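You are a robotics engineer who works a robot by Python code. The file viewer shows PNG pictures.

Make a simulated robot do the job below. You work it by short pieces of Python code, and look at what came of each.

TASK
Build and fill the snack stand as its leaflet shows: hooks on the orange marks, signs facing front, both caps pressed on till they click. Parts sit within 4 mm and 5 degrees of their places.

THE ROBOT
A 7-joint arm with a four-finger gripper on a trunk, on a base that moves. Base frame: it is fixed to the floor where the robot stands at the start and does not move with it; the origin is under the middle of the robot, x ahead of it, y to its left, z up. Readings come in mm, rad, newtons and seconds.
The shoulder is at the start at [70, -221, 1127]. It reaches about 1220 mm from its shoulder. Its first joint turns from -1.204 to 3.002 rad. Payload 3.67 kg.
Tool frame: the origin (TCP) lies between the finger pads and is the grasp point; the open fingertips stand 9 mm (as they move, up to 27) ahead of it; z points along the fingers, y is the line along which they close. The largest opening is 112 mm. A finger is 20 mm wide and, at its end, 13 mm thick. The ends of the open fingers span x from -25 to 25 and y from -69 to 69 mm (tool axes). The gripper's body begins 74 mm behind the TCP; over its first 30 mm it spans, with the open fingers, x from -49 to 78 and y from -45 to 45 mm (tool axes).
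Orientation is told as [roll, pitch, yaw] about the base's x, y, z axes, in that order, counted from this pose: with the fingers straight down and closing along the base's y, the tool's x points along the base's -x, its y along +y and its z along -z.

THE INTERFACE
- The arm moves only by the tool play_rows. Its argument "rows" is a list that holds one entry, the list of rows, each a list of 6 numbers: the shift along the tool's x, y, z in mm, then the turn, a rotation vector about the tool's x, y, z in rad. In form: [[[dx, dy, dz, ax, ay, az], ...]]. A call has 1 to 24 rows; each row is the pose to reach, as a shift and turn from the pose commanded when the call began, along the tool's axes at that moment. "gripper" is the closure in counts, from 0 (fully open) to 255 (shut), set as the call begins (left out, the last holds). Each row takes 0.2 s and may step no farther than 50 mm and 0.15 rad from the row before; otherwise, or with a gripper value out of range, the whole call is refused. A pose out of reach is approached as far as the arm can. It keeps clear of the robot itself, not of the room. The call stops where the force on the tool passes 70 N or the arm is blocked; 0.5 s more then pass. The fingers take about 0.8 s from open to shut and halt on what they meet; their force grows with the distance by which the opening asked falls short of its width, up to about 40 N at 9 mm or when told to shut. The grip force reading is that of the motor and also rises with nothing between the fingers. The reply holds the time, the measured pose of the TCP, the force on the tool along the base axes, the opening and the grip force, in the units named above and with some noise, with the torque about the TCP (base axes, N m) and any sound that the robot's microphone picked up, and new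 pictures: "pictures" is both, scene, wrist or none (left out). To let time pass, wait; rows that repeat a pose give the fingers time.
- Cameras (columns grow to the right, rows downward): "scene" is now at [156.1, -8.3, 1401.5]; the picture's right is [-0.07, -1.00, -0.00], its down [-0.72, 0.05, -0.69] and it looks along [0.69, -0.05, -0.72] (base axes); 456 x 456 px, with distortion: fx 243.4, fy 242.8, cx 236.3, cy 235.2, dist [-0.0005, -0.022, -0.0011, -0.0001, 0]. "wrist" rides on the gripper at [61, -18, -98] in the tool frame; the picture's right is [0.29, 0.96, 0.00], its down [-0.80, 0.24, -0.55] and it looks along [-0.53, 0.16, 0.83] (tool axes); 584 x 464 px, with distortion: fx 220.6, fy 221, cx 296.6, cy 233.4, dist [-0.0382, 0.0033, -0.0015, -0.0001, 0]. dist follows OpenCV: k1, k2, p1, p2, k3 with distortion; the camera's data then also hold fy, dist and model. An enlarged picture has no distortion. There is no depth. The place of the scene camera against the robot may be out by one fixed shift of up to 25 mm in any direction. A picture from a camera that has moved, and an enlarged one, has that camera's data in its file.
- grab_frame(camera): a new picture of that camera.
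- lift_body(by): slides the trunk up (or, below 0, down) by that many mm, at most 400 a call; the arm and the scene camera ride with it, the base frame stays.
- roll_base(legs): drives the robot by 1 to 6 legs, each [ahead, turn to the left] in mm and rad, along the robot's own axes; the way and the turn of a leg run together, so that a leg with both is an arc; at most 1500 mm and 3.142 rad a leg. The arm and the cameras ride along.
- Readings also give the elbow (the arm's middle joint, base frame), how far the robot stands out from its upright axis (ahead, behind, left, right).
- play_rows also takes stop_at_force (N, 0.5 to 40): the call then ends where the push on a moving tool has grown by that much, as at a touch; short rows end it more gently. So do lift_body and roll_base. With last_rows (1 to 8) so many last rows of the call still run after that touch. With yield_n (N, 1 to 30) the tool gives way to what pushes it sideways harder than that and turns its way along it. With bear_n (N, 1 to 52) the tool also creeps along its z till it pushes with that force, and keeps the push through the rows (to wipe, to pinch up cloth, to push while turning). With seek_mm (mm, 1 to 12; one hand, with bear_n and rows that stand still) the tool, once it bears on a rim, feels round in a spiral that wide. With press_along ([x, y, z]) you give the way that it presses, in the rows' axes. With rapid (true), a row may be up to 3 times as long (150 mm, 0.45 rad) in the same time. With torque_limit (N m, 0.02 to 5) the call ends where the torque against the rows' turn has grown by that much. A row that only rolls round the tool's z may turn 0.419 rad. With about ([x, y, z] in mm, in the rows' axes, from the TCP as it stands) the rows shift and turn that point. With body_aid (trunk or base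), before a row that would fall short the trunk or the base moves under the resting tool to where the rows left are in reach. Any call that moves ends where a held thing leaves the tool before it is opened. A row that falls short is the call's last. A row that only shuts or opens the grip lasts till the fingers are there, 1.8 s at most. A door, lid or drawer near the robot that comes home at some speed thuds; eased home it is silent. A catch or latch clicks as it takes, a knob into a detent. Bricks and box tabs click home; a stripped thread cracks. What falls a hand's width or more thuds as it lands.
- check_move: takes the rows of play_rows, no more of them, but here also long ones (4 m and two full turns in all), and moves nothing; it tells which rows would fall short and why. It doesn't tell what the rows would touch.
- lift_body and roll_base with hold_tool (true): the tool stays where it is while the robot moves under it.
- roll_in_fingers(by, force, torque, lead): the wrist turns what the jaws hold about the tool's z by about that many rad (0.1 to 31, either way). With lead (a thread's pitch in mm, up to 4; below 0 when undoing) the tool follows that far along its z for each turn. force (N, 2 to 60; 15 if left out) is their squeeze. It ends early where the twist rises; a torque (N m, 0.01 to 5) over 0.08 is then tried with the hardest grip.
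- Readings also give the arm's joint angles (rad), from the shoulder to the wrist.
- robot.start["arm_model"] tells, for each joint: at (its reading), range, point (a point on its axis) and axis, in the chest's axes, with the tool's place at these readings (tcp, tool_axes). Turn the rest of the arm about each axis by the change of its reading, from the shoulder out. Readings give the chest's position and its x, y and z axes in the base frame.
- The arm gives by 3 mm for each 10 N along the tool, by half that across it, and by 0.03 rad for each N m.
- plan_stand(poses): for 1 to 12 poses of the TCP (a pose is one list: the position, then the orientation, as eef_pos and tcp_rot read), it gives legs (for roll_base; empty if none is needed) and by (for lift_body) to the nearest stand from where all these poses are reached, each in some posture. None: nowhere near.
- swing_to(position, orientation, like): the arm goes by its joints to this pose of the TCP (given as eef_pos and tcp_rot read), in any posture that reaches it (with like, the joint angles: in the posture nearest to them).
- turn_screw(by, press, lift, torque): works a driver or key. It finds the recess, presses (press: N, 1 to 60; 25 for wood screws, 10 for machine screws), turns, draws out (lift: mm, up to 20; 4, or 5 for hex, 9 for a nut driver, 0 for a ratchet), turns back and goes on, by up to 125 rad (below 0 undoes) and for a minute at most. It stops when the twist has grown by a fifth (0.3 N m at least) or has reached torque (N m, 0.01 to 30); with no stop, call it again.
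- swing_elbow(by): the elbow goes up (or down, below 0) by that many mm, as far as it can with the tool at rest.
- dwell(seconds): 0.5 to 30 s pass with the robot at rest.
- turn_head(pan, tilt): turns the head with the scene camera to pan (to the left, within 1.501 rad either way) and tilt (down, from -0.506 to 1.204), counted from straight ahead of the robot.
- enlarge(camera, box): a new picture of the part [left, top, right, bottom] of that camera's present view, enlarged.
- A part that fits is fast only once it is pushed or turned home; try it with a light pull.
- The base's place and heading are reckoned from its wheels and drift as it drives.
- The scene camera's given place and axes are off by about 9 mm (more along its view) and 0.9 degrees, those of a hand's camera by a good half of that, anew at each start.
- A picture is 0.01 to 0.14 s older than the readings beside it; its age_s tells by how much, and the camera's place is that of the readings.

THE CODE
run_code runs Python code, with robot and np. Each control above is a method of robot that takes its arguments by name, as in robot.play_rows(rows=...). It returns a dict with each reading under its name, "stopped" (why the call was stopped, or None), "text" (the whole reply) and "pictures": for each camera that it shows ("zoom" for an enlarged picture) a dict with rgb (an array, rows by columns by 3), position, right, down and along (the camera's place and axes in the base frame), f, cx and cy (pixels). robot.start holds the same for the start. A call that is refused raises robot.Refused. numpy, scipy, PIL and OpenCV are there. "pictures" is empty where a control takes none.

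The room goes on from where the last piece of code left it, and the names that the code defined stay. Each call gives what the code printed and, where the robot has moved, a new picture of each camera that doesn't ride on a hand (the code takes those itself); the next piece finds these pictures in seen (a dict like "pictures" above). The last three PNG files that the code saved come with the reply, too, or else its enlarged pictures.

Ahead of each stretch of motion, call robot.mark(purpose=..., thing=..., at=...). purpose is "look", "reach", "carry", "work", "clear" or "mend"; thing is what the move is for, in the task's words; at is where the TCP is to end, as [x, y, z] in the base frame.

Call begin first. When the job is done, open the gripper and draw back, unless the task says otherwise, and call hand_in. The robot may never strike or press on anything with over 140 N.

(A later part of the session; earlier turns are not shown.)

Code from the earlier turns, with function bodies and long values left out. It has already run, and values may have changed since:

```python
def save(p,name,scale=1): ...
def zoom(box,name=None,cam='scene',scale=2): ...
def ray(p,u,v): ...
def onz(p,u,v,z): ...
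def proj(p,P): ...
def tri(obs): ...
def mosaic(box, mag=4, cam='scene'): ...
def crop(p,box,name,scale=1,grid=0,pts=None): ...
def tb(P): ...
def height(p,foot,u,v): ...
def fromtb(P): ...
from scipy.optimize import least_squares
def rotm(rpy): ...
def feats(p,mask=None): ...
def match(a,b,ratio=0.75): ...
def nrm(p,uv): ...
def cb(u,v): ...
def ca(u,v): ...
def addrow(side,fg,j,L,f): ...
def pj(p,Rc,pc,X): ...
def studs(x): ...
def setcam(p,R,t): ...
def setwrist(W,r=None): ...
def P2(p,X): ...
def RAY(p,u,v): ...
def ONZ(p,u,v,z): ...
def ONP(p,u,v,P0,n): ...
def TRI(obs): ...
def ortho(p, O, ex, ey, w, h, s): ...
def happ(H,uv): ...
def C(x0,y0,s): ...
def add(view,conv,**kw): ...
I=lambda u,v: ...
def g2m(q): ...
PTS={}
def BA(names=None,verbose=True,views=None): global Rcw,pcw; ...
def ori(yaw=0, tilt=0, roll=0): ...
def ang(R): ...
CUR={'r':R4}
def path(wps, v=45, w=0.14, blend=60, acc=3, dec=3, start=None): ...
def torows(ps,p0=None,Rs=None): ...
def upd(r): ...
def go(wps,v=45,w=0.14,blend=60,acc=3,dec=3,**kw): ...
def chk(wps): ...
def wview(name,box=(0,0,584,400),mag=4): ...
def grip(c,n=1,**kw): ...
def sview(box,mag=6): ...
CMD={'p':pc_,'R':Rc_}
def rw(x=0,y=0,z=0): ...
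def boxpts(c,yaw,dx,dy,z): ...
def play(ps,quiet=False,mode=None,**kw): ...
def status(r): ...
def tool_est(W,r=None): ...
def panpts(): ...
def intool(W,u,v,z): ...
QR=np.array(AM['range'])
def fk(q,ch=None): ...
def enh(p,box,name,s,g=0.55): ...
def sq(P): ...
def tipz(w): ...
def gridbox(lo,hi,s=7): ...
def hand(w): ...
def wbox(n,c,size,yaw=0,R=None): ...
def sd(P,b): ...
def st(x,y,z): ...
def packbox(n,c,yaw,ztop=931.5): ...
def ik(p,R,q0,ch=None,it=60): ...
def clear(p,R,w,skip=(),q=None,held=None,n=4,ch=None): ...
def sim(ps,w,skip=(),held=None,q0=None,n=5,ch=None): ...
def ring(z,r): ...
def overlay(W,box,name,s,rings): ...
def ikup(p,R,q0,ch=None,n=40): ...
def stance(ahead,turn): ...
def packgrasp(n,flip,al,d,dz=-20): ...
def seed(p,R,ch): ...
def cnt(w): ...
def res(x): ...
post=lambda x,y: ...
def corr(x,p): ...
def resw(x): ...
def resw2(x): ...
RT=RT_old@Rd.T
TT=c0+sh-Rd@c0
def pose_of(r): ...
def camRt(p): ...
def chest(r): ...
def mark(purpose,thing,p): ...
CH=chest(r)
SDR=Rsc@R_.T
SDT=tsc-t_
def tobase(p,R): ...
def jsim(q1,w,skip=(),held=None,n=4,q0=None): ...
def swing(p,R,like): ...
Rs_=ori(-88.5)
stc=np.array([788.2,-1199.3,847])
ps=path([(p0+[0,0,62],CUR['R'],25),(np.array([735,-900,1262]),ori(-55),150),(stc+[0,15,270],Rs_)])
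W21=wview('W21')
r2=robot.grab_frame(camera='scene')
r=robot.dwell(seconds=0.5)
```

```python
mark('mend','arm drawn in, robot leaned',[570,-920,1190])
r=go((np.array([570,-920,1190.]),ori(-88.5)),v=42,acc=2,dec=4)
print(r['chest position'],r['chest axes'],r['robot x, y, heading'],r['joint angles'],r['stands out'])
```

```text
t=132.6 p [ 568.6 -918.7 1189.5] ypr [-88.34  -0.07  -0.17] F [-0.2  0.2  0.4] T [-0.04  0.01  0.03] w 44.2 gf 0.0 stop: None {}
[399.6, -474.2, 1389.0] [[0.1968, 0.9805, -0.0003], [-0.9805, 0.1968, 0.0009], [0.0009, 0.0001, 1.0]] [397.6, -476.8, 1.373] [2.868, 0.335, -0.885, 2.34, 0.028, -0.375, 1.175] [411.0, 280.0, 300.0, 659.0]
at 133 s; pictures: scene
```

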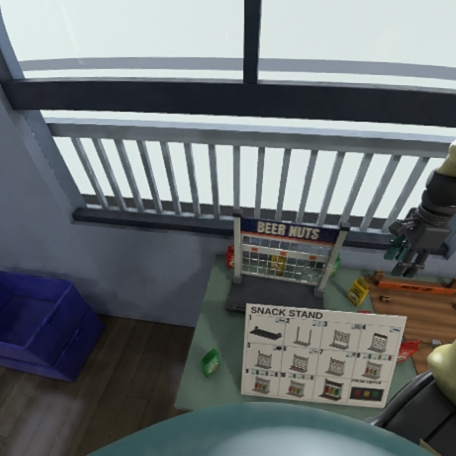

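```python
CH=chest(CUR['r']);H0=np.degrees(np.arctan2(CH[1][1,0],CH[1][0,0]));print(CH[0],H0)
def stance(turn_deg,ahead=0):
    h=H0+turn_deg;c=CH[0].copy();hm=np.radians(H0+turn_deg/2);c[:2]+=ahead*np.array([np.cos(hm),np.sin(hm)]);return c,rw(z=h)
def mom(q,ch):
    p,R,P,A=fk(q,ch);c=0.45*(P[1]+P[3])/2+0.33*(P[3]+P[5])/2+0.22*(P[5]+p)/2;return ((c-ch[0])@ch[1])[:2]*[1,-1]
print('lean pose',mom(np.array([2.731,0.794,-0.958,1.571,-0.082,-0.688,1.037]),CH).round(),'now',mom(np.array(CUR['r']['joint angles']),CH).round())
old=(np.array([-83.555,-628.778,1386.7]),rw(z=-0.55))
for nm,p,R in(('post',[560,-1370,1140],ori(1.5)),('grid',[815,-1203,1010],ori(-88.5)),('hdr',[743,-1207,885],ori(-88.5))):
    q,e=ikup(np.array(p,float),R,seed(np.array(p,float),R,old),old);print('old',nm,mom(q,old).round(),q.round(2))
T={'strip':(np.array([788,-1199,847.]),ori(-88.5)),'stripH':(np.array([788,-1190,1100.]),ori(-88.5)),'chan':(np.array([580,-635,856.]),ori(-92)),'hookR':(np.array([537,-1275,880.]),ori(1.6)),'hookOnL':(np.array([690,-538,1050.]),ori(-2,15))}
for n,a in dict(r1=(1,10,5,-12),y1=(1,10,3,-12),g1=(0,12,20),r2=(0,12,20),r3=(0,12,20),y2=(0,12,20),y3=(0,12,20),g3=(0,12,20),g2=(0,12,20)).items():
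    T[n]=packgrasp(n,*a)[:2]
T['hangL']=(np.array([610,-535,965.]),ori(-2,12))
for t in(0,-12,-18,-25,-34):
    ch=stance(t);print('--- heading',round(H0+t))
    for n,(p,R) in T.items():
        q,e=ikup(p,R,seed(p,R,ch),ch,n=15);m=np.minimum(q-QR[:,0],QR[:,1]-q)
        print('  %-8s e%.1f'%(n,e),mom(q,ch).round(),q.round(2),'margin %.2f j%d'%(m.min(),m.argmin()+1))
```

```text
[ -43.066 -618.87  1389.   ] 33.60979776869536
lean pose [249. 641.] now [235. 439.]
old post [418. 528.] [ 2.4   0.53 -0.52  1.52  0.01 -0.74 -0.77]
old grid [574. 429.] [ 1.9   0.37 -0.12  0.99 -0.   -0.89  1.14]
old hdr [547. 438.] [ 1.81  0.41 -0.11  1.13  0.02 -0.66  1.09]
--- heading 34
  strip    e0.1 [263. 684.] [ 2.1   1.12 -0.49  1.28  0.   -0.51  0.95] margin 0.86 j1
  stripH   e0.1 [256. 654.] [ 2.65  0.84 -0.94  1.51  0.   -0.7   0.96] margin 0.32 j1
  chan     e0.0 [423. 332.] [ 1.99  0.28 -0.12  2.11  0.02  0.14  1.87] margin 0.40 j4
  hookR    e0.0 [109. 661.] [ 2.9   1.16 -1.34  1.72  0.13 -0.25 -1.04] margin 0.07 j1
  hookOnL  e0.0 [437. 279.] [ 2.34  0.1  -0.12  2.11  1.53  0.1  -1.07] margin 0.41 j4
  r1       e0.3 [558. 306.] [ 1.86  0.24  0.12  1.33 -0.31 -0.73 -2.99] margin 0.01 j7
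  y1       e0.0 [492. 417.] [ 1.97  0.41 -0.17  1.56  0.25 -0.52 -2.58] margin 0.42 j7
  g1       e0.0 [375. 540.] [ 2.13  0.77 -0.34  1.74  0.8  -0.13 -1.64] margin 0.78 j4
  r2       e0.0 [143. 563.] [ 2.74  1.1  -1.12  2.25 -0.41  0.4  -0.53] margin 0.23 j1
  r3       e0.0 [261. 517.] [ 2.28  0.88 -0.58  2.24 -0.3   0.43 -0.35] margin 0.27 j4
  y2       e0.0 [341. 517.] [ 2.17  0.72 -0.43  1.98  0.76  0.18 -0.09] margin 0.54 j4
  y3       e0.1 [ 50. 606.] [ 2.89  1.15 -1.6   2.06 -0.62  0.32  1.09] margin 0.07 j1
  g3       e0.0 [ 79. 574.] [ 2.9   1.14 -1.45  2.23  0.02  0.39  0.72] margin 0.07 j1
  g2       e0.0 [379. 128.] [ 1.95 -0.23  0.18  2.4   0.1   0.66 -0.21] margin 0.12 j4
  hangL    e0.0 [433. 256.] [ 2.19  0.07 -0.05  2.18  0.54  0.2  -0.01] margin 0.33 j4
--- heading 22
  strip    e0.1 [382. 620.] [ 1.91  0.88 -0.26  1.24 -0.01 -0.54  1.02] margin 1.06 j1
  stripH   e0.0 [368. 594.] [ 2.42  0.69 -0.63  1.47  0.   -0.72  1.02] margin 0.55 j1
  chan     e0.2 [456. 240.] [ 1.97  0.05 -0.01  2.03  0.11  0.05  1.82] margin 0.45 j2
  hookR    e0.0 [226. 633.] [ 2.44  1.04 -0.8   1.73  0.01 -0.24 -0.87] margin 0.52 j1
  hookOnL  e0.0 [461. 176.] [ 2.31 -0.14 -0.    2.   -0.39 -0.09  0.91] margin 0.26 j2
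  r1       e0.1 [582. 156.] [ 1.8  -0.17 -0.1   1.16  0.19 -0.82  3.  ] margin 0.00 j7
  y1       e0.1 [544. 310.] [ 1.9   0.18 -0.07  1.44  0.24 -0.59 -2.52] margin 0.48 j7
  g1       e0.0 [464. 447.] [ 2.01  0.49 -0.2   1.67  0.77 -0.18 -1.52] margin 0.85 j4
  r2       e0.0 [252. 522.] [ 2.3   0.9  -0.62  2.24 -0.39  0.41 -0.42] margin 0.27 j4
  r3       e0.0 [348. 448.] [ 2.12  0.62 -0.34  2.2  -0.28  0.39 -0.26] margin 0.31 j4
  y2       e0.1 [421. 436.] [ 2.06  0.49 -0.24  1.92  1.12  0.16 -0.39] margin 0.60 j4
  y3       e0.0 [115. 599.] [ 2.88  1.11 -1.29  2.09  0.27  0.28  0.11] margin 0.08 j1
  g3       e0.0 [164. 558.] [ 2.6   1.06 -0.96  2.25  0.36  0.43  0.41] margin 0.26 j4
  g2       e0.0 [383.  93.] [ 1.96 -0.23  0.36  2.31  0.35  0.59 -0.59] margin 0.17 j2
  hangL    e0.2 [450. 169.] [ 2.18 -0.12  0.08  2.08  0.96  0.14 -0.41] margin 0.28 j2
--- heading 16
  strip    e0.0 [436. 578.] [ 1.84  0.75 -0.19  1.21  0.01 -0.56  1.04] margin 1.12 j1
  stripH   e0.0 [418. 556.] [ 2.33  0.61 -0.49  1.44 -0.01 -0.74  1.06] margin 0.64 j1
  chan     e0.0 [464. 194.] [ 1.97 -0.06  0.03  1.98  0.87  0.01  1.07] margin 0.34 j2
  hookR    e0.1 [283. 608.] [ 2.29  0.94 -0.61  1.72  0.01 -0.25 -0.83] margin 0.68 j1
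  hookOnL  e0.0 [468. 147.] [ 2.29 -0.14  0.13  1.94 -0.85 -0.18  1.33] margin 0.26 j2
  r1       e0.1 [581.  98.] [ 1.76 -0.29 -0.11  1.07  0.21 -0.88  3.  ] margin 0.00 j7
  y1       e0.1 [561. 256.] [ 1.88  0.08 -0.01  1.37  0.2  -0.63 -2.47] margin 0.48 j2
  g1       e0.0 [494. 403.] [ 1.97  0.41 -0.1   1.62  0.47 -0.19 -1.21] margin 0.81 j2
  r2       e0.0 [299. 491.] [ 2.2   0.77 -0.47  2.23 -0.37  0.4  -0.39] margin 0.29 j4
  r3       e0.2 [382. 409.] [ 2.08  0.5  -0.25  2.17 -0.25  0.36 -0.25] margin 0.34 j4
  y2       e0.1 [453. 389.] [ 2.03  0.36 -0.18  1.88  1.36  0.15 -0.59] margin 0.64 j4
  y3       e0.0 [173. 586.] [ 2.61  1.05 -0.98  2.1   0.3   0.29  0.14] margin 0.36 j1
  g3       e0.0 [217. 539.] [ 2.39  0.96 -0.72  2.25  0.39  0.42  0.44] margin 0.27 j4
  g2       e0.1 [383.  75.] [ 1.94 -0.23  0.44  2.27  0.48  0.58 -0.8 ] margin 0.17 j2
  hangL    e0.0 [452. 124.] [ 2.18 -0.21  0.15  2.02  1.28  0.12 -0.72] margin 0.19 j2
--- heading 9
  strip    e0.1 [490. 522.] [ 1.79  0.61 -0.13  1.15  0.01 -0.6   1.07] margin 1.01 j2
  stripH   e0.0 [472. 503.] [ 2.24  0.5  -0.37  1.38 -0.   -0.76  1.08] margin 0.72 j1
  chan     e0.1 [468. 139.] [ 1.97 -0.19  0.08  1.91  0.01 -0.05  1.95] margin 0.21 j2
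  hookR    e0.1 [345. 571.] [ 2.16  0.81 -0.45  1.7  -0.   -0.26 -0.78] margin 0.80 j1
  hookOnL  e0.1 [470.  97.] [ 2.28 -0.22  0.23  1.87 -0.77 -0.23  1.23] margin 0.18 j2
  r1       e0.1 [585.  69.] [ 1.69 -0.19  0.33  0.94 -0.39 -0.98 -2.99] margin 0.01 j7
  y1       e0.1 [573. 187.] [ 1.84 -0.06  0.01  1.28  0.22 -0.69 -2.46] margin 0.34 j2
  g1       e0.1 [528. 333.] [ 1.93  0.23 -0.09  1.55  0.59 -0.25 -1.27] margin 0.63 j2
  r2       e0.0 [347. 449.] [ 2.12  0.62 -0.34  2.2  -0.35  0.38 -0.34] margin 0.31 j4
  r3       e0.2 [417. 356.] [ 2.04  0.34 -0.17  2.13 -0.28  0.32 -0.16] margin 0.38 j4
  y2       e0.1 [488. 311.] [ 1.98  0.12 -0.2   1.82 -0.76 -0.03  1.64] margin 0.52 j2
  y3       e0.0 [235. 563.] [ 2.4   0.95 -0.72  2.1   0.37  0.29  0.12] margin 0.42 j4
  g3       e0.0 [276. 507.] [ 2.23  0.82 -0.51  2.23  0.44  0.4   0.46] margin 0.28 j4
  g2       e0.0 [383.  56.] [ 1.91 -0.23  0.54  2.22  0.64  0.59 -1.06] margin 0.17 j2
  hangL    e0.0 [455.  92.] [ 2.16 -0.22  0.28  1.96 -1.53 -0.22  2.02] margin 0.19 j2
--- heading 0
  strip    e0.1 [549. 442.] [ 1.72  0.43 -0.06  1.05 -0.   -0.66  1.11] margin 0.83 j2
  stripH   e0.1 [529. 429.] [ 2.15  0.37 -0.22  1.3  -0.02 -0.81  1.13] margin 0.77 j2
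  chan     e0.0 [471.  93.] [ 1.95 -0.22  0.23  1.83 -0.85 -0.18  2.73] margin 0.18 j2
  hookR    e0.2 [417. 511.] [ 2.05  0.63 -0.31  1.66  0.02 -0.3  -0.75] margin 0.86 j4
  hookOnL  e0.0 [473.  51.] [ 2.23 -0.23  0.42  1.77 -1.   -0.37  1.36] margin 0.18 j2
  r1       e0.1 [573.   2.] [ 1.52 -0.24  0.74  0.73 -0.88 -1.19 -2.88] margin 0.12 j7
  y1       e0.1 [576. 103.] [ 1.8  -0.21  0.06  1.14  0.18 -0.77 -2.42] margin 0.19 j2
  g1       e0.0 [555. 251.] [ 1.89  0.06 -0.02  1.46  0.46 -0.3  -1.12] margin 0.47 j2
  r2       e0.2 [398. 388.] [ 2.06  0.44 -0.21  2.16 -0.35  0.33 -0.28] margin 0.36 j4
  r3       e0.0 [449. 286.] [ 2.02  0.16 -0.08  2.07 -0.33  0.26 -0.07] margin 0.44 j4
  y2       e0.0 [510. 246.] [ 1.97  0.01 -0.08  1.74 -0.81 -0.13  1.66] margin 0.42 j2
  y3       e0.0 [310. 519.] [ 2.22  0.78 -0.48  2.08  0.45  0.26  0.11] margin 0.44 j4
  g3       e0.0 [341. 455.] [ 2.12  0.62 -0.34  2.2   0.51  0.36  0.47] margin 0.31 j4
  g2       e0.0 [378.  29.] [ 1.85 -0.24  0.66  2.16  0.82  0.63 -1.36] margin 0.16 j2
  hangL    e0.0 [457.  51.] [ 2.11 -0.22  0.46  1.87 -1.45 -0.38  1.83] margin 0.18 j2
at 133 s; pictures: none, as the robot has not moved
```

```python
T['hang1L']=(np.array([672,-537,965.]),ori(-2,12));T['hang1R']=(np.array([665,-741,965.]),ori(-2,12));T['hangR']=(np.array([580,-738,965.]),ori(-2,12));T['hangM']=(np.array([585,-636,965.]),ori(-2,12));T['hangL']=(np.array([588,-534,965.]),ori(-2,12))
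T['r1f0']=packgrasp('r1',0,10,5,-12)[:2];T['y1f0']=packgrasp('y1',0,10,3,-12)[:2];T['g2f1']=packgrasp('g2',1,12,20)[:2]
for t in(-34,-29,-24,-16,-8):
    ch=stance(t);print('--- heading',round(H0+t))
    for n in('chan','r1','r1f0','y1','y1f0','g1','g2','g2f1','hangL','hangM','hangR','hang1L'):
        p,R=T[n];q,e=ikup(p,R,seed(p,R,ch),ch,n=25);m=np.minimum(q-QR[:,0],QR[:,1]-q)
        cl=clear(p,R,62 if n[0] in 'ryg' else 55 if n[0]=='h' else 20,(n[:2],n[:2]+'t'),q,None,30,ch)
        print('  %-7s e%.1f'%(n,e),q.round(2),[c for c in cl if c[1]=='forearm'][:1],cl[:1])
```

```text
--- heading 0
  chan    e0.0 [ 1.95 -0.22  0.23  1.83 -0.85 -0.18  2.73] [(68.3, 'forearm', 'leaflet')] [(17.5, 'finger', 'base')]
  r1      e0.1 [ 1.52 -0.24  0.74  0.73 -0.88 -1.19 -2.88] [(-15.4, 'forearm', 'capL')] [(-15.4, 'forearm', 'capL')]
  r1f0    e0.0 [ 1.75 -0.23  0.5   1.16 -0.82 -0.58  0.45] [(-34.4, 'forearm', 'capL')] [(-34.4, 'forearm', 'capL')]
  y1      e0.1 [ 1.8  -0.21  0.06  1.14  0.18 -0.77 -2.42] [(28.5, 'forearm', 'grid')] [(0.9, 'knuckle', 'wall')]
  y1f0    e0.1 [ 1.86 -0.22  0.19  1.33 -0.56 -0.48  1.39] [(-14.7, 'forearm', 'grid')] [(-14.7, 'forearm', 'grid')]
  g1      e0.0 [ 1.89  0.06 -0.02  1.46  0.46 -0.3  -1.12] [(27.1, 'forearm', 'capR')] [(22.2, 'cam', 'y2t')]
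  g2      e0.0 [ 1.85 -0.24  0.66  2.16  0.82  0.63 -1.36] [(85.8, 'forearm', 'leaflet')] [(26.7, 'knuckle', 'leaflet')]
  g2f1    e0.0 [ 1.76 -0.25  0.79  1.87 -1.38 -0.84 -2.23] [(94.7, 'forearm', 'leaflet')] [(51.7, 'finger', 'table')]
  hangL   e0.2 [ 2.12 -0.22  0.48  1.91 -1.54 -0.39  1.94] [(99.0, 'forearm', 'leaflet')] [(14.8, 'cam', 'leaflet')]
  hangM   e0.0 [ 2.18 -0.22  0.29  2.03  1.26  0.2  -0.91] [(93.5, 'forearm', 'leaflet')] [(5.8, 'cam', 'leaflet')]
  hangR   e0.1 [ 2.19 -0.17  0.12  2.11  0.36  0.14 -0.13] [(87.6, 'forearm', 'leaflet')] [(-2.4, 'cam', 'leaflet')]
  hang1L  e0.0 [ 2.08 -0.22  0.42  1.73 -1.17 -0.37  1.51] [(41.4, 'forearm', 'grid')] [(6.5, 'body', 'grid')]
--- heading 5
  chan    e0.0 [ 1.97 -0.22  0.13  1.88 -0.41 -0.09  2.35] [(68.3, 'forearm', 'leaflet')] [(17.5, 'finger', 'base')]
  r1      e0.0 [ 1.64 -0.23  0.44  0.85 -0.52 -1.05 -2.95] [(-11.3, 'forearm', 'capL')] [(-11.3, 'forearm', 'capL')]
  r1f0    e0.0 [ 1.81 -0.23  0.34  1.23 -0.57 -0.47  0.35] [(-40.5, 'forearm', 'capL')] [(-40.5, 'forearm', 'capL')]
  y1      e0.0 [ 1.82 -0.13  0.03  1.22  0.2  -0.73 -2.44] [(33.8, 'forearm', 'grid')] [(0.9, 'knuckle', 'wall')]
  y1f0    e0.2 [ 1.89 -0.21  0.06  1.4  -0.35 -0.41  1.26] [(-13.0, 'forearm', 'grid')] [(-13.0, 'forearm', 'grid')]
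  g1      e0.1 [ 1.91  0.16 -0.05  1.51  0.52 -0.27 -1.19] [(27.7, 'forearm', 'capR')] [(22.2, 'cam', 'y2t')]
  g2      e0.1 [ 1.88 -0.23  0.6   2.19  0.73  0.61 -1.21] [(87.0, 'forearm', 'leaflet')] [(26.7, 'knuckle', 'leaflet')]
  g2f1    e0.2 [ 1.82 -0.23  0.71  1.91 -1.34 -0.74 -2.2 ] [(102.4, 'forearm', 'leaflet')] [(51.7, 'finger', 'table')]
  hangL   e29.4 [ 2.23 -0.39  0.22  1.96 -0.96 -0.03  1.58] [(110.6, 'forearm', 'grid')] [(14.8, 'cam', 'leaflet')]
  hangM   e0.0 [ 2.19 -0.22  0.19  2.08  0.89  0.15 -0.5 ] [(93.5, 'forearm', 'leaflet')] [(5.8, 'cam', 'leaflet')]
  hangR   e0.2 [ 2.19 -0.1   0.06  2.15  0.25  0.17 -0.02] [(87.7, 'forearm', 'leaflet')] [(-2.4, 'cam', 'leaflet')]
  hang1L  e0.0 [ 2.12 -0.22  0.3   1.78 -1.07 -0.27  1.48] [(41.4, 'forearm', 'grid')] [(6.5, 'body', 'grid')]
--- heading 10
  chan    e0.0 [ 1.97 -0.17  0.07  1.92  0.12 -0.04  1.84] [(68.2, 'forearm', 'leaflet')] [(17.5, 'finger', 'base')]
  r1      e0.2 [ 1.7  -0.18  0.31  0.96 -0.37 -0.96 -2.99] [(-3.3, 'forearm', 'capL')] [(-3.3, 'forearm', 'capL')]
  r1f0    e0.1 [ 1.85 -0.22  0.2   1.3  -0.3  -0.39  0.18] [(-44.9, 'forearm', 'capL')] [(-44.9, 'forearm', 'capL')]
  y1      e0.1 [ 1.85 -0.04  0.01  1.29  0.22 -0.68 -2.46] [(38.7, 'forearm', 'grid')] [(0.9, 'knuckle', 'wall')]
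  y1f0    e0.0 [ 1.91 -0.12  0.04  1.46 -0.4  -0.37  1.31] [(-10.0, 'forearm', 'grid')] [(-10.0, 'forearm', 'grid')]
  g1      e0.0 [ 1.94  0.25 -0.1   1.56  0.62 -0.24 -1.3 ] [(27.7, 'forearm', 'capR')] [(22.2, 'cam', 'y2t')]
  g2      e0.1 [ 1.91 -0.23  0.53  2.23  0.63  0.59 -1.03] [(88.9, 'forearm', 'leaflet')] [(26.7, 'knuckle', 'leaflet')]
  g2f1    e0.2 [ 1.89 -0.24  0.62  1.96 -1.28 -0.61 -2.18] [(109.7, 'forearm', 'leaflet')] [(51.7, 'finger', 'table')]
  hangL   e0.0 [ 2.18 -0.22  0.28  2.01  1.43  0.22 -0.92] [(98.9, 'forearm', 'leaflet')] [(14.8, 'cam', 'leaflet')]
  hangM   e0.1 [ 2.19 -0.17  0.13  2.12  0.59  0.15 -0.18] [(93.5, 'forearm', 'leaflet')] [(5.8, 'cam', 'leaflet')]
  hangR   e0.0 [ 2.19 -0.02  0.01  2.19  0.2   0.21  0.02] [(87.6, 'forearm', 'leaflet')] [(-2.4, 'cam', 'leaflet')]
  hang1L  e0.1 [ 2.14 -0.22  0.2   1.84 -0.97 -0.18  1.44] [(41.4, 'forearm', 'grid')] [(6.5, 'body', 'grid')]
--- heading 18
  chan    e0.2 [ 1.97 -0.02  0.02  1.99  0.39  0.02  1.55] [(68.2, 'forearm', 'leaflet')] [(17.5, 'finger', 'base')]
  r1      e0.1 [ 1.78 -0.25 -0.11  1.1   0.22 -0.86  2.99] [(0.1, 'forearm', 'capL')] [(0.1, 'forearm', 'capL')]
  r1f0    e0.0 [ 1.89 -0.16  0.05  1.41  0.03 -0.3  -0.06] [(-43.2, 'forearm', 'capL')] [(-43.2, 'forearm', 'capL')]
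  y1      e0.0 [ 1.88  0.11 -0.04  1.39  0.23 -0.62 -2.49] [(40.1, 'forearm', 'glass')] [(0.9, 'knuckle', 'wall')]
  y1f0    e0.1 [ 1.93  0.03 -0.    1.55 -0.49 -0.31  1.39] [(-5.8, 'forearm', 'grid')] [(-5.8, 'forearm', 'grid')]
  g1      e0.1 [ 1.98  0.4  -0.17  1.64  0.76 -0.21 -1.47] [(28.7, 'forearm', 'capR')] [(22.2, 'cam', 'y2t')]
  g2      e0.1 [ 1.95 -0.23  0.42  2.28  0.44  0.58 -0.74] [(90.1, 'forearm', 'leaflet')] [(26.7, 'knuckle', 'leaflet')]
  g2f1    e0.0 [ 1.95 -0.22  0.5   2.02 -1.22 -0.46 -2.15] [(115.5, 'forearm', 'leaflet')] [(51.7, 'finger', 'table')]
  hangL   e0.2 [ 2.19 -0.19  0.14  2.08  0.97  0.14 -0.39] [(99.0, 'forearm', 'leaflet')] [(14.8, 'cam', 'leaflet')]
  hangM   e0.2 [ 2.19 -0.05  0.04  2.19  0.4   0.21  0.  ] [(93.6, 'forearm', 'leaflet')] [(5.8, 'cam', 'leaflet')]
  hangR   e0.1 [ 2.2   0.12 -0.08  2.26  0.16  0.27  0.04] [(87.7, 'forearm', 'leaflet')] [(-2.4, 'cam', 'leaflet')]
  hang1L  e0.0 [ 2.15 -0.14  0.09  1.92 -1.15 -0.11  1.65] [(41.4, 'forearm', 'grid')] [(6.5, 'body', 'grid')]
--- heading 26
  chan    e0.0 [ 1.98  0.12 -0.05  2.06  0.04  0.08  1.88] [(68.3, 'forearm', 'leaflet')] [(17.5, 'finger', 'base')]
  r1      e0.2 [ 1.82 -0.1  -0.11  1.22  0.19 -0.78  2.99] [(10.2, 'forearm', 'capL')] [(2.8, 'knuckle', 'wall')]
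  r1f0    e0.2 [ 1.92 -0.02  0.01  1.51  0.04 -0.24 -0.08] [(-38.3, 'forearm', 'capL')] [(-38.3, 'forearm', 'capL')]
  y1      e0.2 [ 1.92  0.26 -0.09  1.48  0.23 -0.56 -2.52] [(40.1, 'forearm', 'glass')] [(0.9, 'knuckle', 'wall')]
  y1f0    e0.1 [ 1.96  0.17 -0.07  1.64 -0.57 -0.25  1.46] [(-2.2, 'forearm', 'grid')] [(-2.9, 'cam', 'grid')]
  g1      e0.0 [ 2.03  0.56 -0.26  1.69  0.91 -0.19 -1.67] [(29.7, 'forearm', 'capR')] [(22.2, 'cam', 'y2t')]
  g2      e0.0 [ 1.96 -0.22  0.3   2.34  0.27  0.61 -0.47] [(90.1, 'forearm', 'leaflet')] [(26.7, 'knuckle', 'leaflet')]
  g2f1    e0.1 [ 2.   -0.22  0.36  2.09 -1.15 -0.29 -2.13] [(117.4, 'forearm', 'leaflet')] [(51.7, 'finger', 'table')]
  hangL   e0.0 [ 2.19 -0.08  0.05  2.16  0.66  0.18 -0.09] [(98.9, 'forearm', 'leaflet')] [(14.8, 'cam', 'leaflet')]
  hangM   e0.0 [ 2.2   0.09 -0.06  2.26  0.31  0.27  0.07] [(93.5, 'forearm', 'leaflet')] [(5.8, 'cam', 'leaflet')]
  hangR   e0.1 [ 2.22  0.26 -0.19  2.32  0.11  0.33  0.05] [(87.7, 'forearm', 'leaflet')] [(-2.4, 'cam', 'leaflet')]
  hang1L  e0.2 [ 2.16 -0.01  0.01  1.99  1.43  0.1  -0.95] [(41.4, 'forearm', 'grid')] [(6.5, 'body', 'grid')]
at 133 s; pictures: none, as the robot has not moved
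```

```python
mark('mend','robot turned to face the price strip',CUR['p'])
r=robot.roll_base(legs=[[0,-0.6]],hold_tool=True);upd(r);status(r);print(r['text'])
W22=wview(None)
vis=[k for k in PTS if k[:2] not in('pf','pr','mk','hd','pa')]
crop(W22,(0,0,W22['rgb'].shape[1],W22['rgb'].shape[0]),'a.png',0.75,pts=[P2(W22,PTS[k])[0] for k in vis if ((PTS[k]-W22['t'])@W22['R'])[2]>50])
```

```text
t=138.1 p [ 567.5 -920.8 1190. ] ypr [-89.11   0.24  -0.36] F [-0.4 -0.8  0.1] T [-0.04  0.04  0.  ] w 44.2 gf 0.1 stop: None {}
clock: 138.1
eef_pos: [1043.7, -255.7, 1189.9]
tcp_rot: [-0.006, -0.004, -0.769]
wrist_force: [0.3, -0.9, 0.1]
wrist_torque: [-0.05, 0.0, 0.0]
gripper_width: 44.2
grasp_force: 0.1
joint angles: [2.609, 0.017, -0.138, 2.121, 0.108, -0.497, 1.312]
elbow: [821.2, -391.9, 1814.5]
trunk travel left (down, up): [-836.0, 4.0]
robot x, y, heading: [399.3, -469.9, 0.77]
stands out: [682.0, 280.0, 300.0, 345.0]
chest position: [398.8, -474.6, 1388.7]
chest axes: [[0.7202, 0.6937, -0.0003], [-0.6937, 0.7202, 0.0001], [0.0003, 0.0001, 1.0]]
head pan, tilt: [-0.422, 0.749]
at 138 s; pictures: scene, a.png
```

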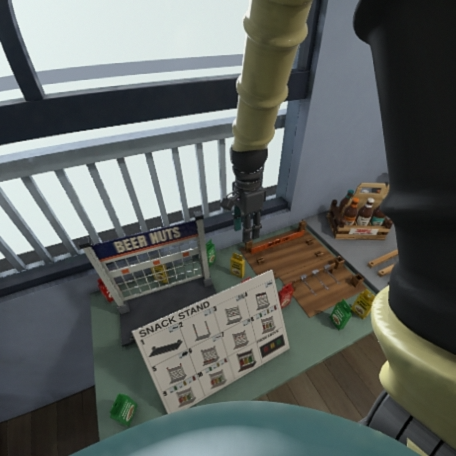

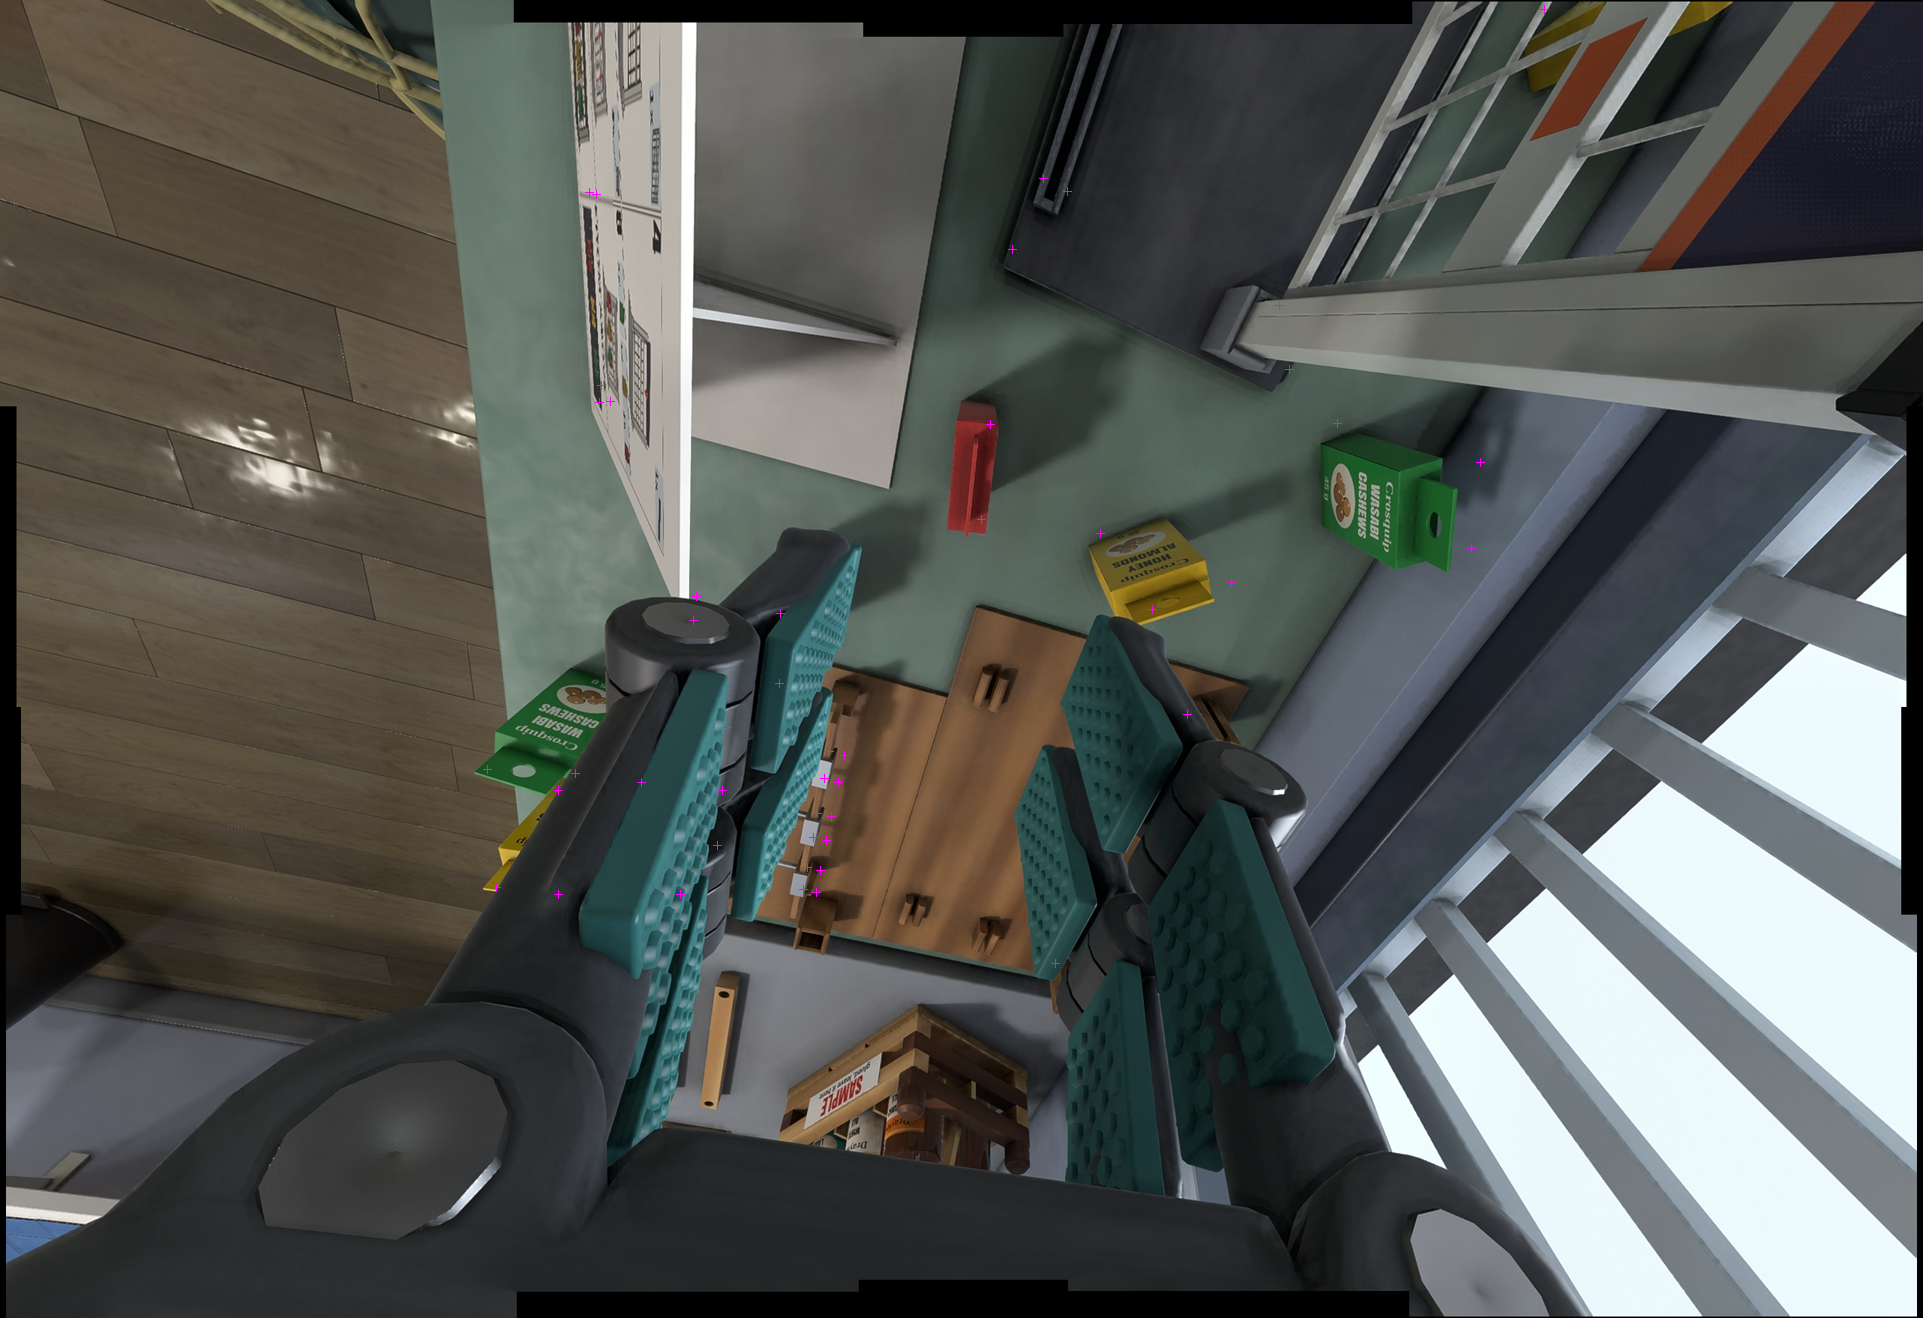

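```python
crop(W22,(1200,480,2000,880),'a.png',2.4)
enh(W22,(1280,20,1780,560),'b.png',2.6)
crop(W22,(600,950,1150,1250),'c.png',3)
```

```text
at 138 s; pictures: a.png, b.png, c.png
```

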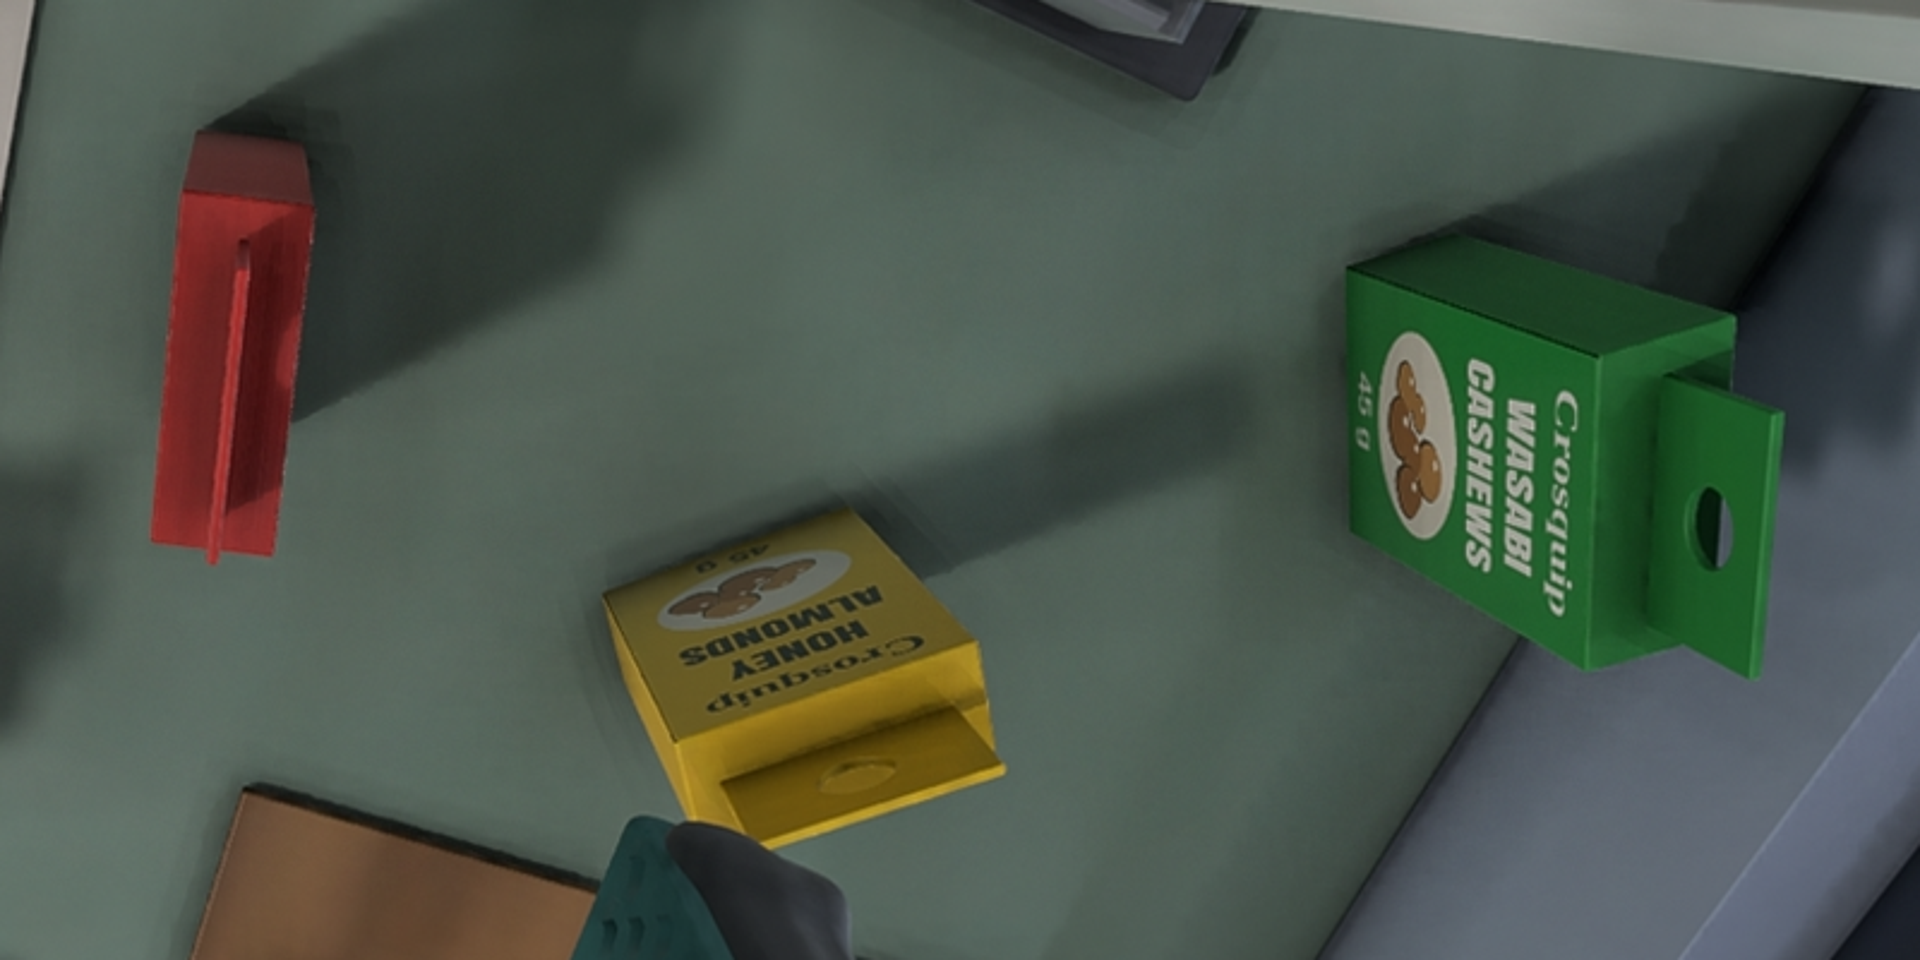

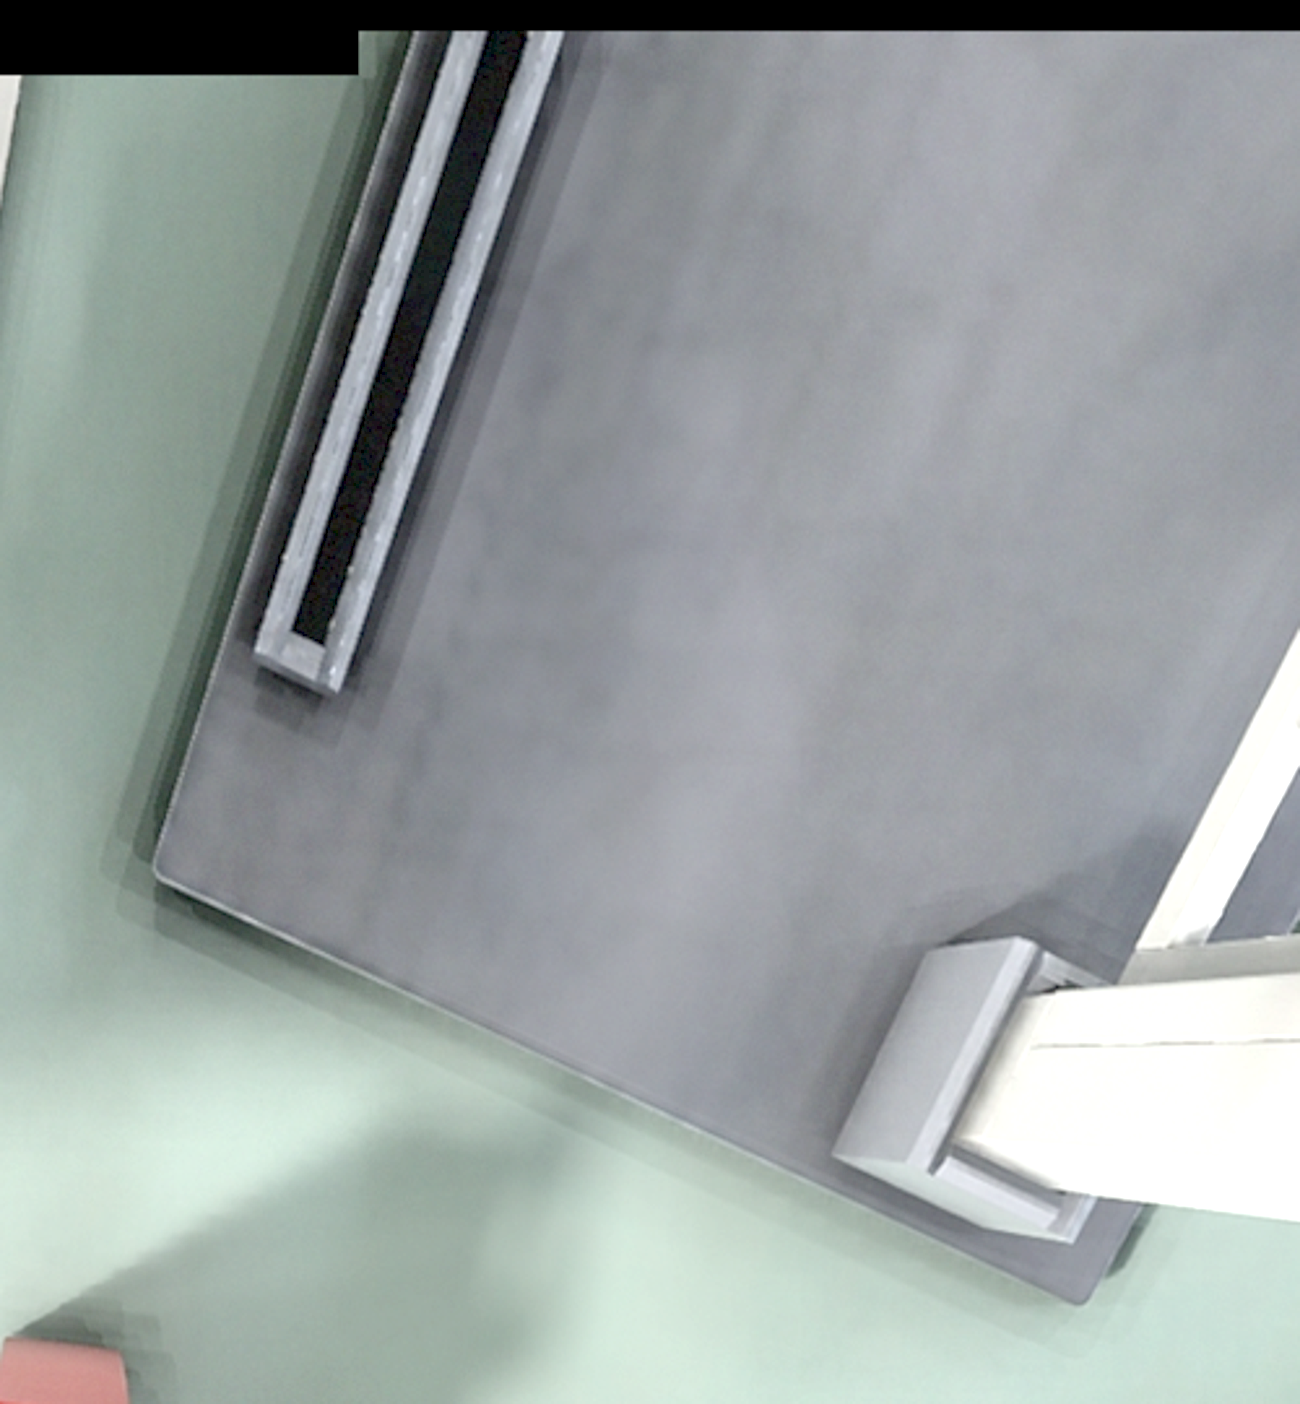

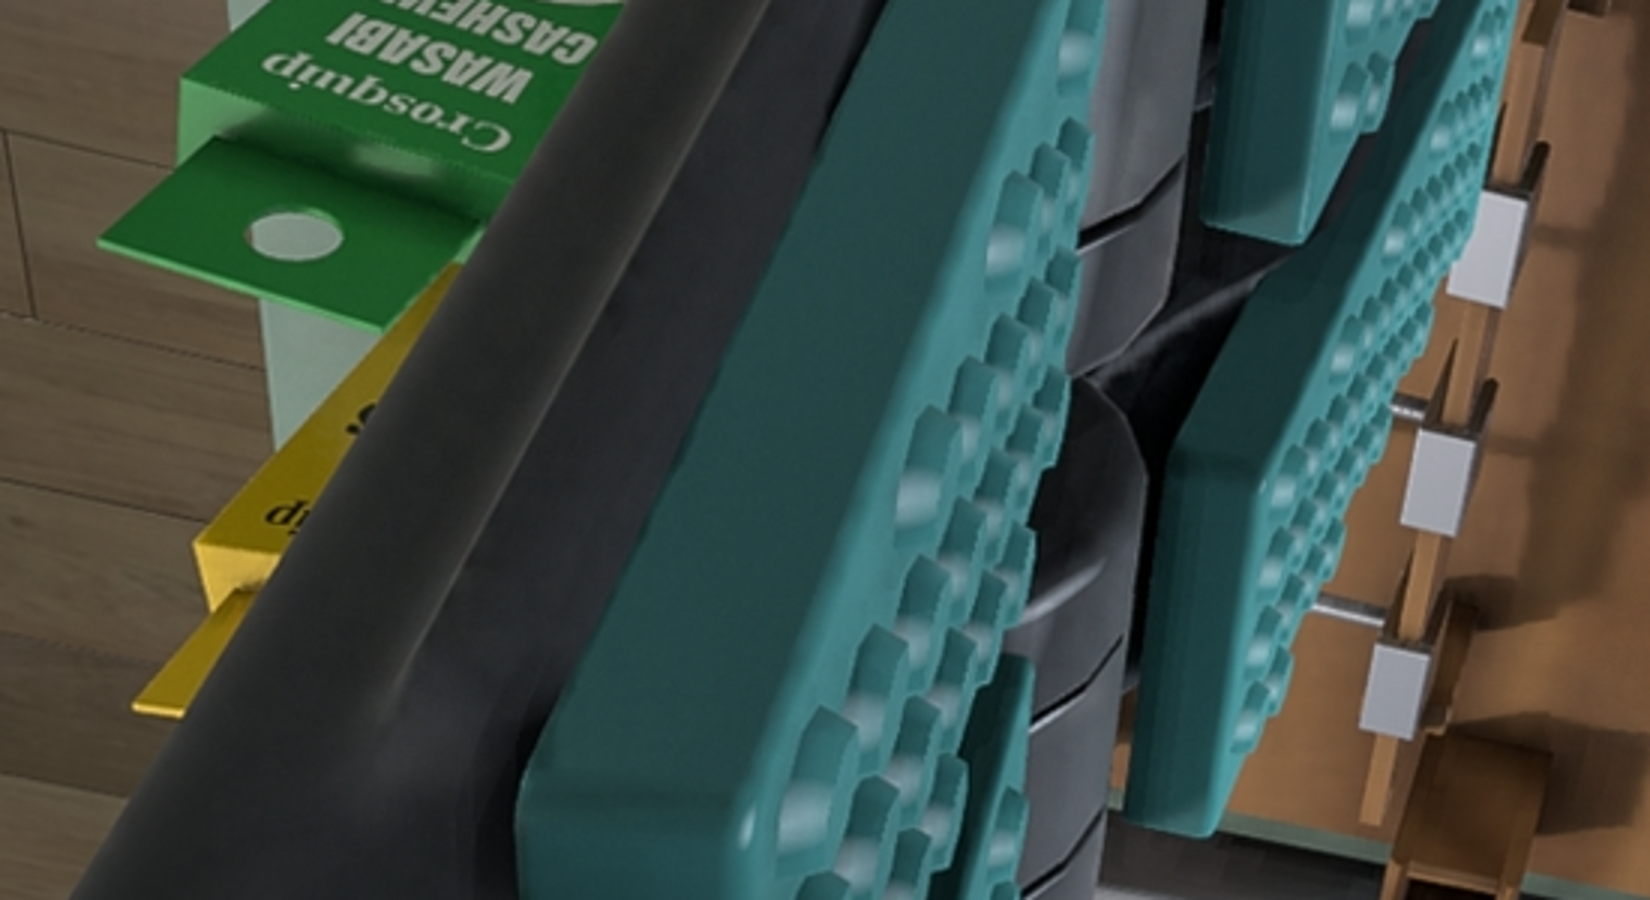

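```python
def register(W,pk,apply=True,extra=None):
    global RT,TT,CH,SDR,SDT
    P=dict(PTS);P.update(extra or {})
    wn=list(pk);Xw=np.array([P[n] for n in wn]);Uw=np.array([pk[n] for n in wn]);c0=chest(CUR['r'])[0]
    def tf(x): R=rw(z=np.degrees(x[2]*1e-3));return R,c0+[x[0],x[1],0]-R@c0
    def resw(x):
        R,t=tf(x);e=(pj(W,R@W['R'],R@W['t']+t+[0,0,x[3]],Xw)-Uw);d=((Xw-W['t'])@W['R'])[:,2:3];return np.r_[(e*d/W['f']).ravel(),x[:2]/8,x[3]/0.7]
    o=least_squares(resw,np.zeros(4),loss='soft_l1');print('dx,dy,mrad,dz',o.x.round(1),{n:e.round(1).tolist() for n,e in zip(wn,resw(o.x)[:-3].reshape(-1,2))})
    if apply:
        R,t=tf(o.x);RT=RT@R.T;TT=R@TT+t
        CMD['p'],CMD['R']=R@CMD['p']+t,R@CMD['R'];CUR['p'],CUR['R']=R@CUR['p']+t,R@CUR['R']
        W['tp'],W['tR']=R@W['tp']+t,R@W['tR'];setcam(W,R@W['R'],R@W['t']+t);CH=chest(CUR['r']);print(CUR['p'].round(1),ang(CUR['R']).round(2),CH[0].round(1),np.degrees(np.arctan2(CH[1][1,0],CH[1][0,0])).round(2))
ca,cb,cc=C(1200,480,2.4),C(1280,20,2.6),C(600,950,3)
pk22=dict(r3L=ca(243,262),r3R=ca(213,562),y2r=ca(1004,769),y2b=ca(603,595),g1L=ca(1779,412),g1R=ca(1756,677),g1b=ca(1348,267),baseBR=ca(1192,101),baseFR=cb(154,877),g3f=cc(99,243),y3f=cc(134,709),hLa=cc(1447,291),hLd=cc(1503,306),hMa=cc(1401,522),hMb=cc(1418,428),hMc=cc(1473,440),hMd=cc(1455,536),hRa=cc(1360,728),hRb=cc(1376,643),hRc=cc(1430,653),hRd=cc(1411,739))
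register(W22,pk22)
CMD['p'],CMD['R']=CUR['p'].copy(),CUR['R'].copy()
for n,q in dict(chFRo=cb(254,655),chBRo=cb(338,690),baseFR=cb(154,877),baseBR=ca(1192,101)).items(): print(n,ONZ(W22,*q,823 if n[0]=='c' else 811).round(1))
print(ONZ(W22,*cb(452,31),823).round(1),ONZ(W22,*cb(565,31),823).round(1))
```

```text
dx,dy,mrad,dz [-0.5  0.3 15.5  0. ] {'r3L': [0.0, 0.9], 'r3R': [0.3, 0.0], 'y2r': [-0.2, 0.0], 'y2b': [-0.3, 0.8], 'g1L': [0.2, 0.0], 'g1R': [-0.5, -0.2], 'g1b': [0.3, 0.0], 'baseBR': [1.2, -0.6], 'baseFR': [-1.2, 0.0], 'g3f': [-0.4, 0.0], 'y3f': [-0.4, -0.1], 'hLa': [-0.2, 0.2], 'hLd': [0.3, 0.3], 'hMa': [-0.1, 0.0], 'hMb': [0.3, -0.2], 'hMc': [0.5, 0.1], 'hMd': [0.1, -0.1], 'hRa': [0.0, -0.5], 'hRb': [0.1, -0.3], 'hRc': [0.0, 0.0], 'hRd': [0.1, -0.1]}
[ 571.6 -911.  1190. ] [-88.22   0.24  -0.36] [ -44.4 -618.3 1388.7] -0.23
chFRo [ 568.3 -790.5  823. ]
chBRo [ 582.1 -790.3  823. ]
baseFR [ 563.  -820.3  811. ]
baseBR [ 741.8 -825.9  811. ]
[ 570.5 -720.3  823. ] [ 585.3 -715.4  823. ]
at 138 s; pictures: none, as the robot has not moved
```

```python
def lean(r=None):
    r=r or CUR['r'];z=np.array(r['chest axes'])[2];return round(float(np.degrees(np.hypot(z[0],z[1]))),2)
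mark('reach','price strip',stc)
ps=path([(np.array([740,-1150,1140.]),Rs_,120),(stc+[0,0,130],Rs_)],v=42,dec=4)
q=sim(ps,44);print(mom(q,CH))
r=play(ps,gripper=cnt(30));print(r['joint angles'],'lean',lean())
W23=wview('W23')
crop(W23,(0,0,W23['rgb'].shape[1],W23['rgb'].shape[0]),'a.png',0.6,pts=[P2(W23,PTS[k])[0] for k in('stTL','stTR','hLa','hMa','hRa','hkL','hkM','hkR')])
c=P2(W23,PTS['stTR'])[0];print(c);crop(W23,(c[0]-75,c[1]-100,c[0]+75,c[1]+50),'b.png',6,pts=[c])
```

```text
14 rows; ik err 0.1 q [ 1.96  0.4  -0.17  1.21  0.02 -0.72  1.09] [(65.6, 'finger', 'wall', 13), (87.8, 'knuckle', 'wall', 13), (89.4, 'finger', 'sill', 13), (89.6, 'body', 'wallR', 13), (97.0, 'knuckle', 'sill', 13)]
[541.889 439.355]
t=142.2 p [  788.7 -1203.2   973.8] ypr [-88.27   0.01  -0.26] F [-0.5 -0.1 -0.5] T [-0.03  0.01  0.  ] w 29.8 gf 0.0 stop: None {}
[1.951, 0.393, -0.185, 1.199, 0.044, -0.726, 1.072] lean 0.05
[1153.335 1140.419]
at 142 s; pictures: scene, a.png, b.png
```

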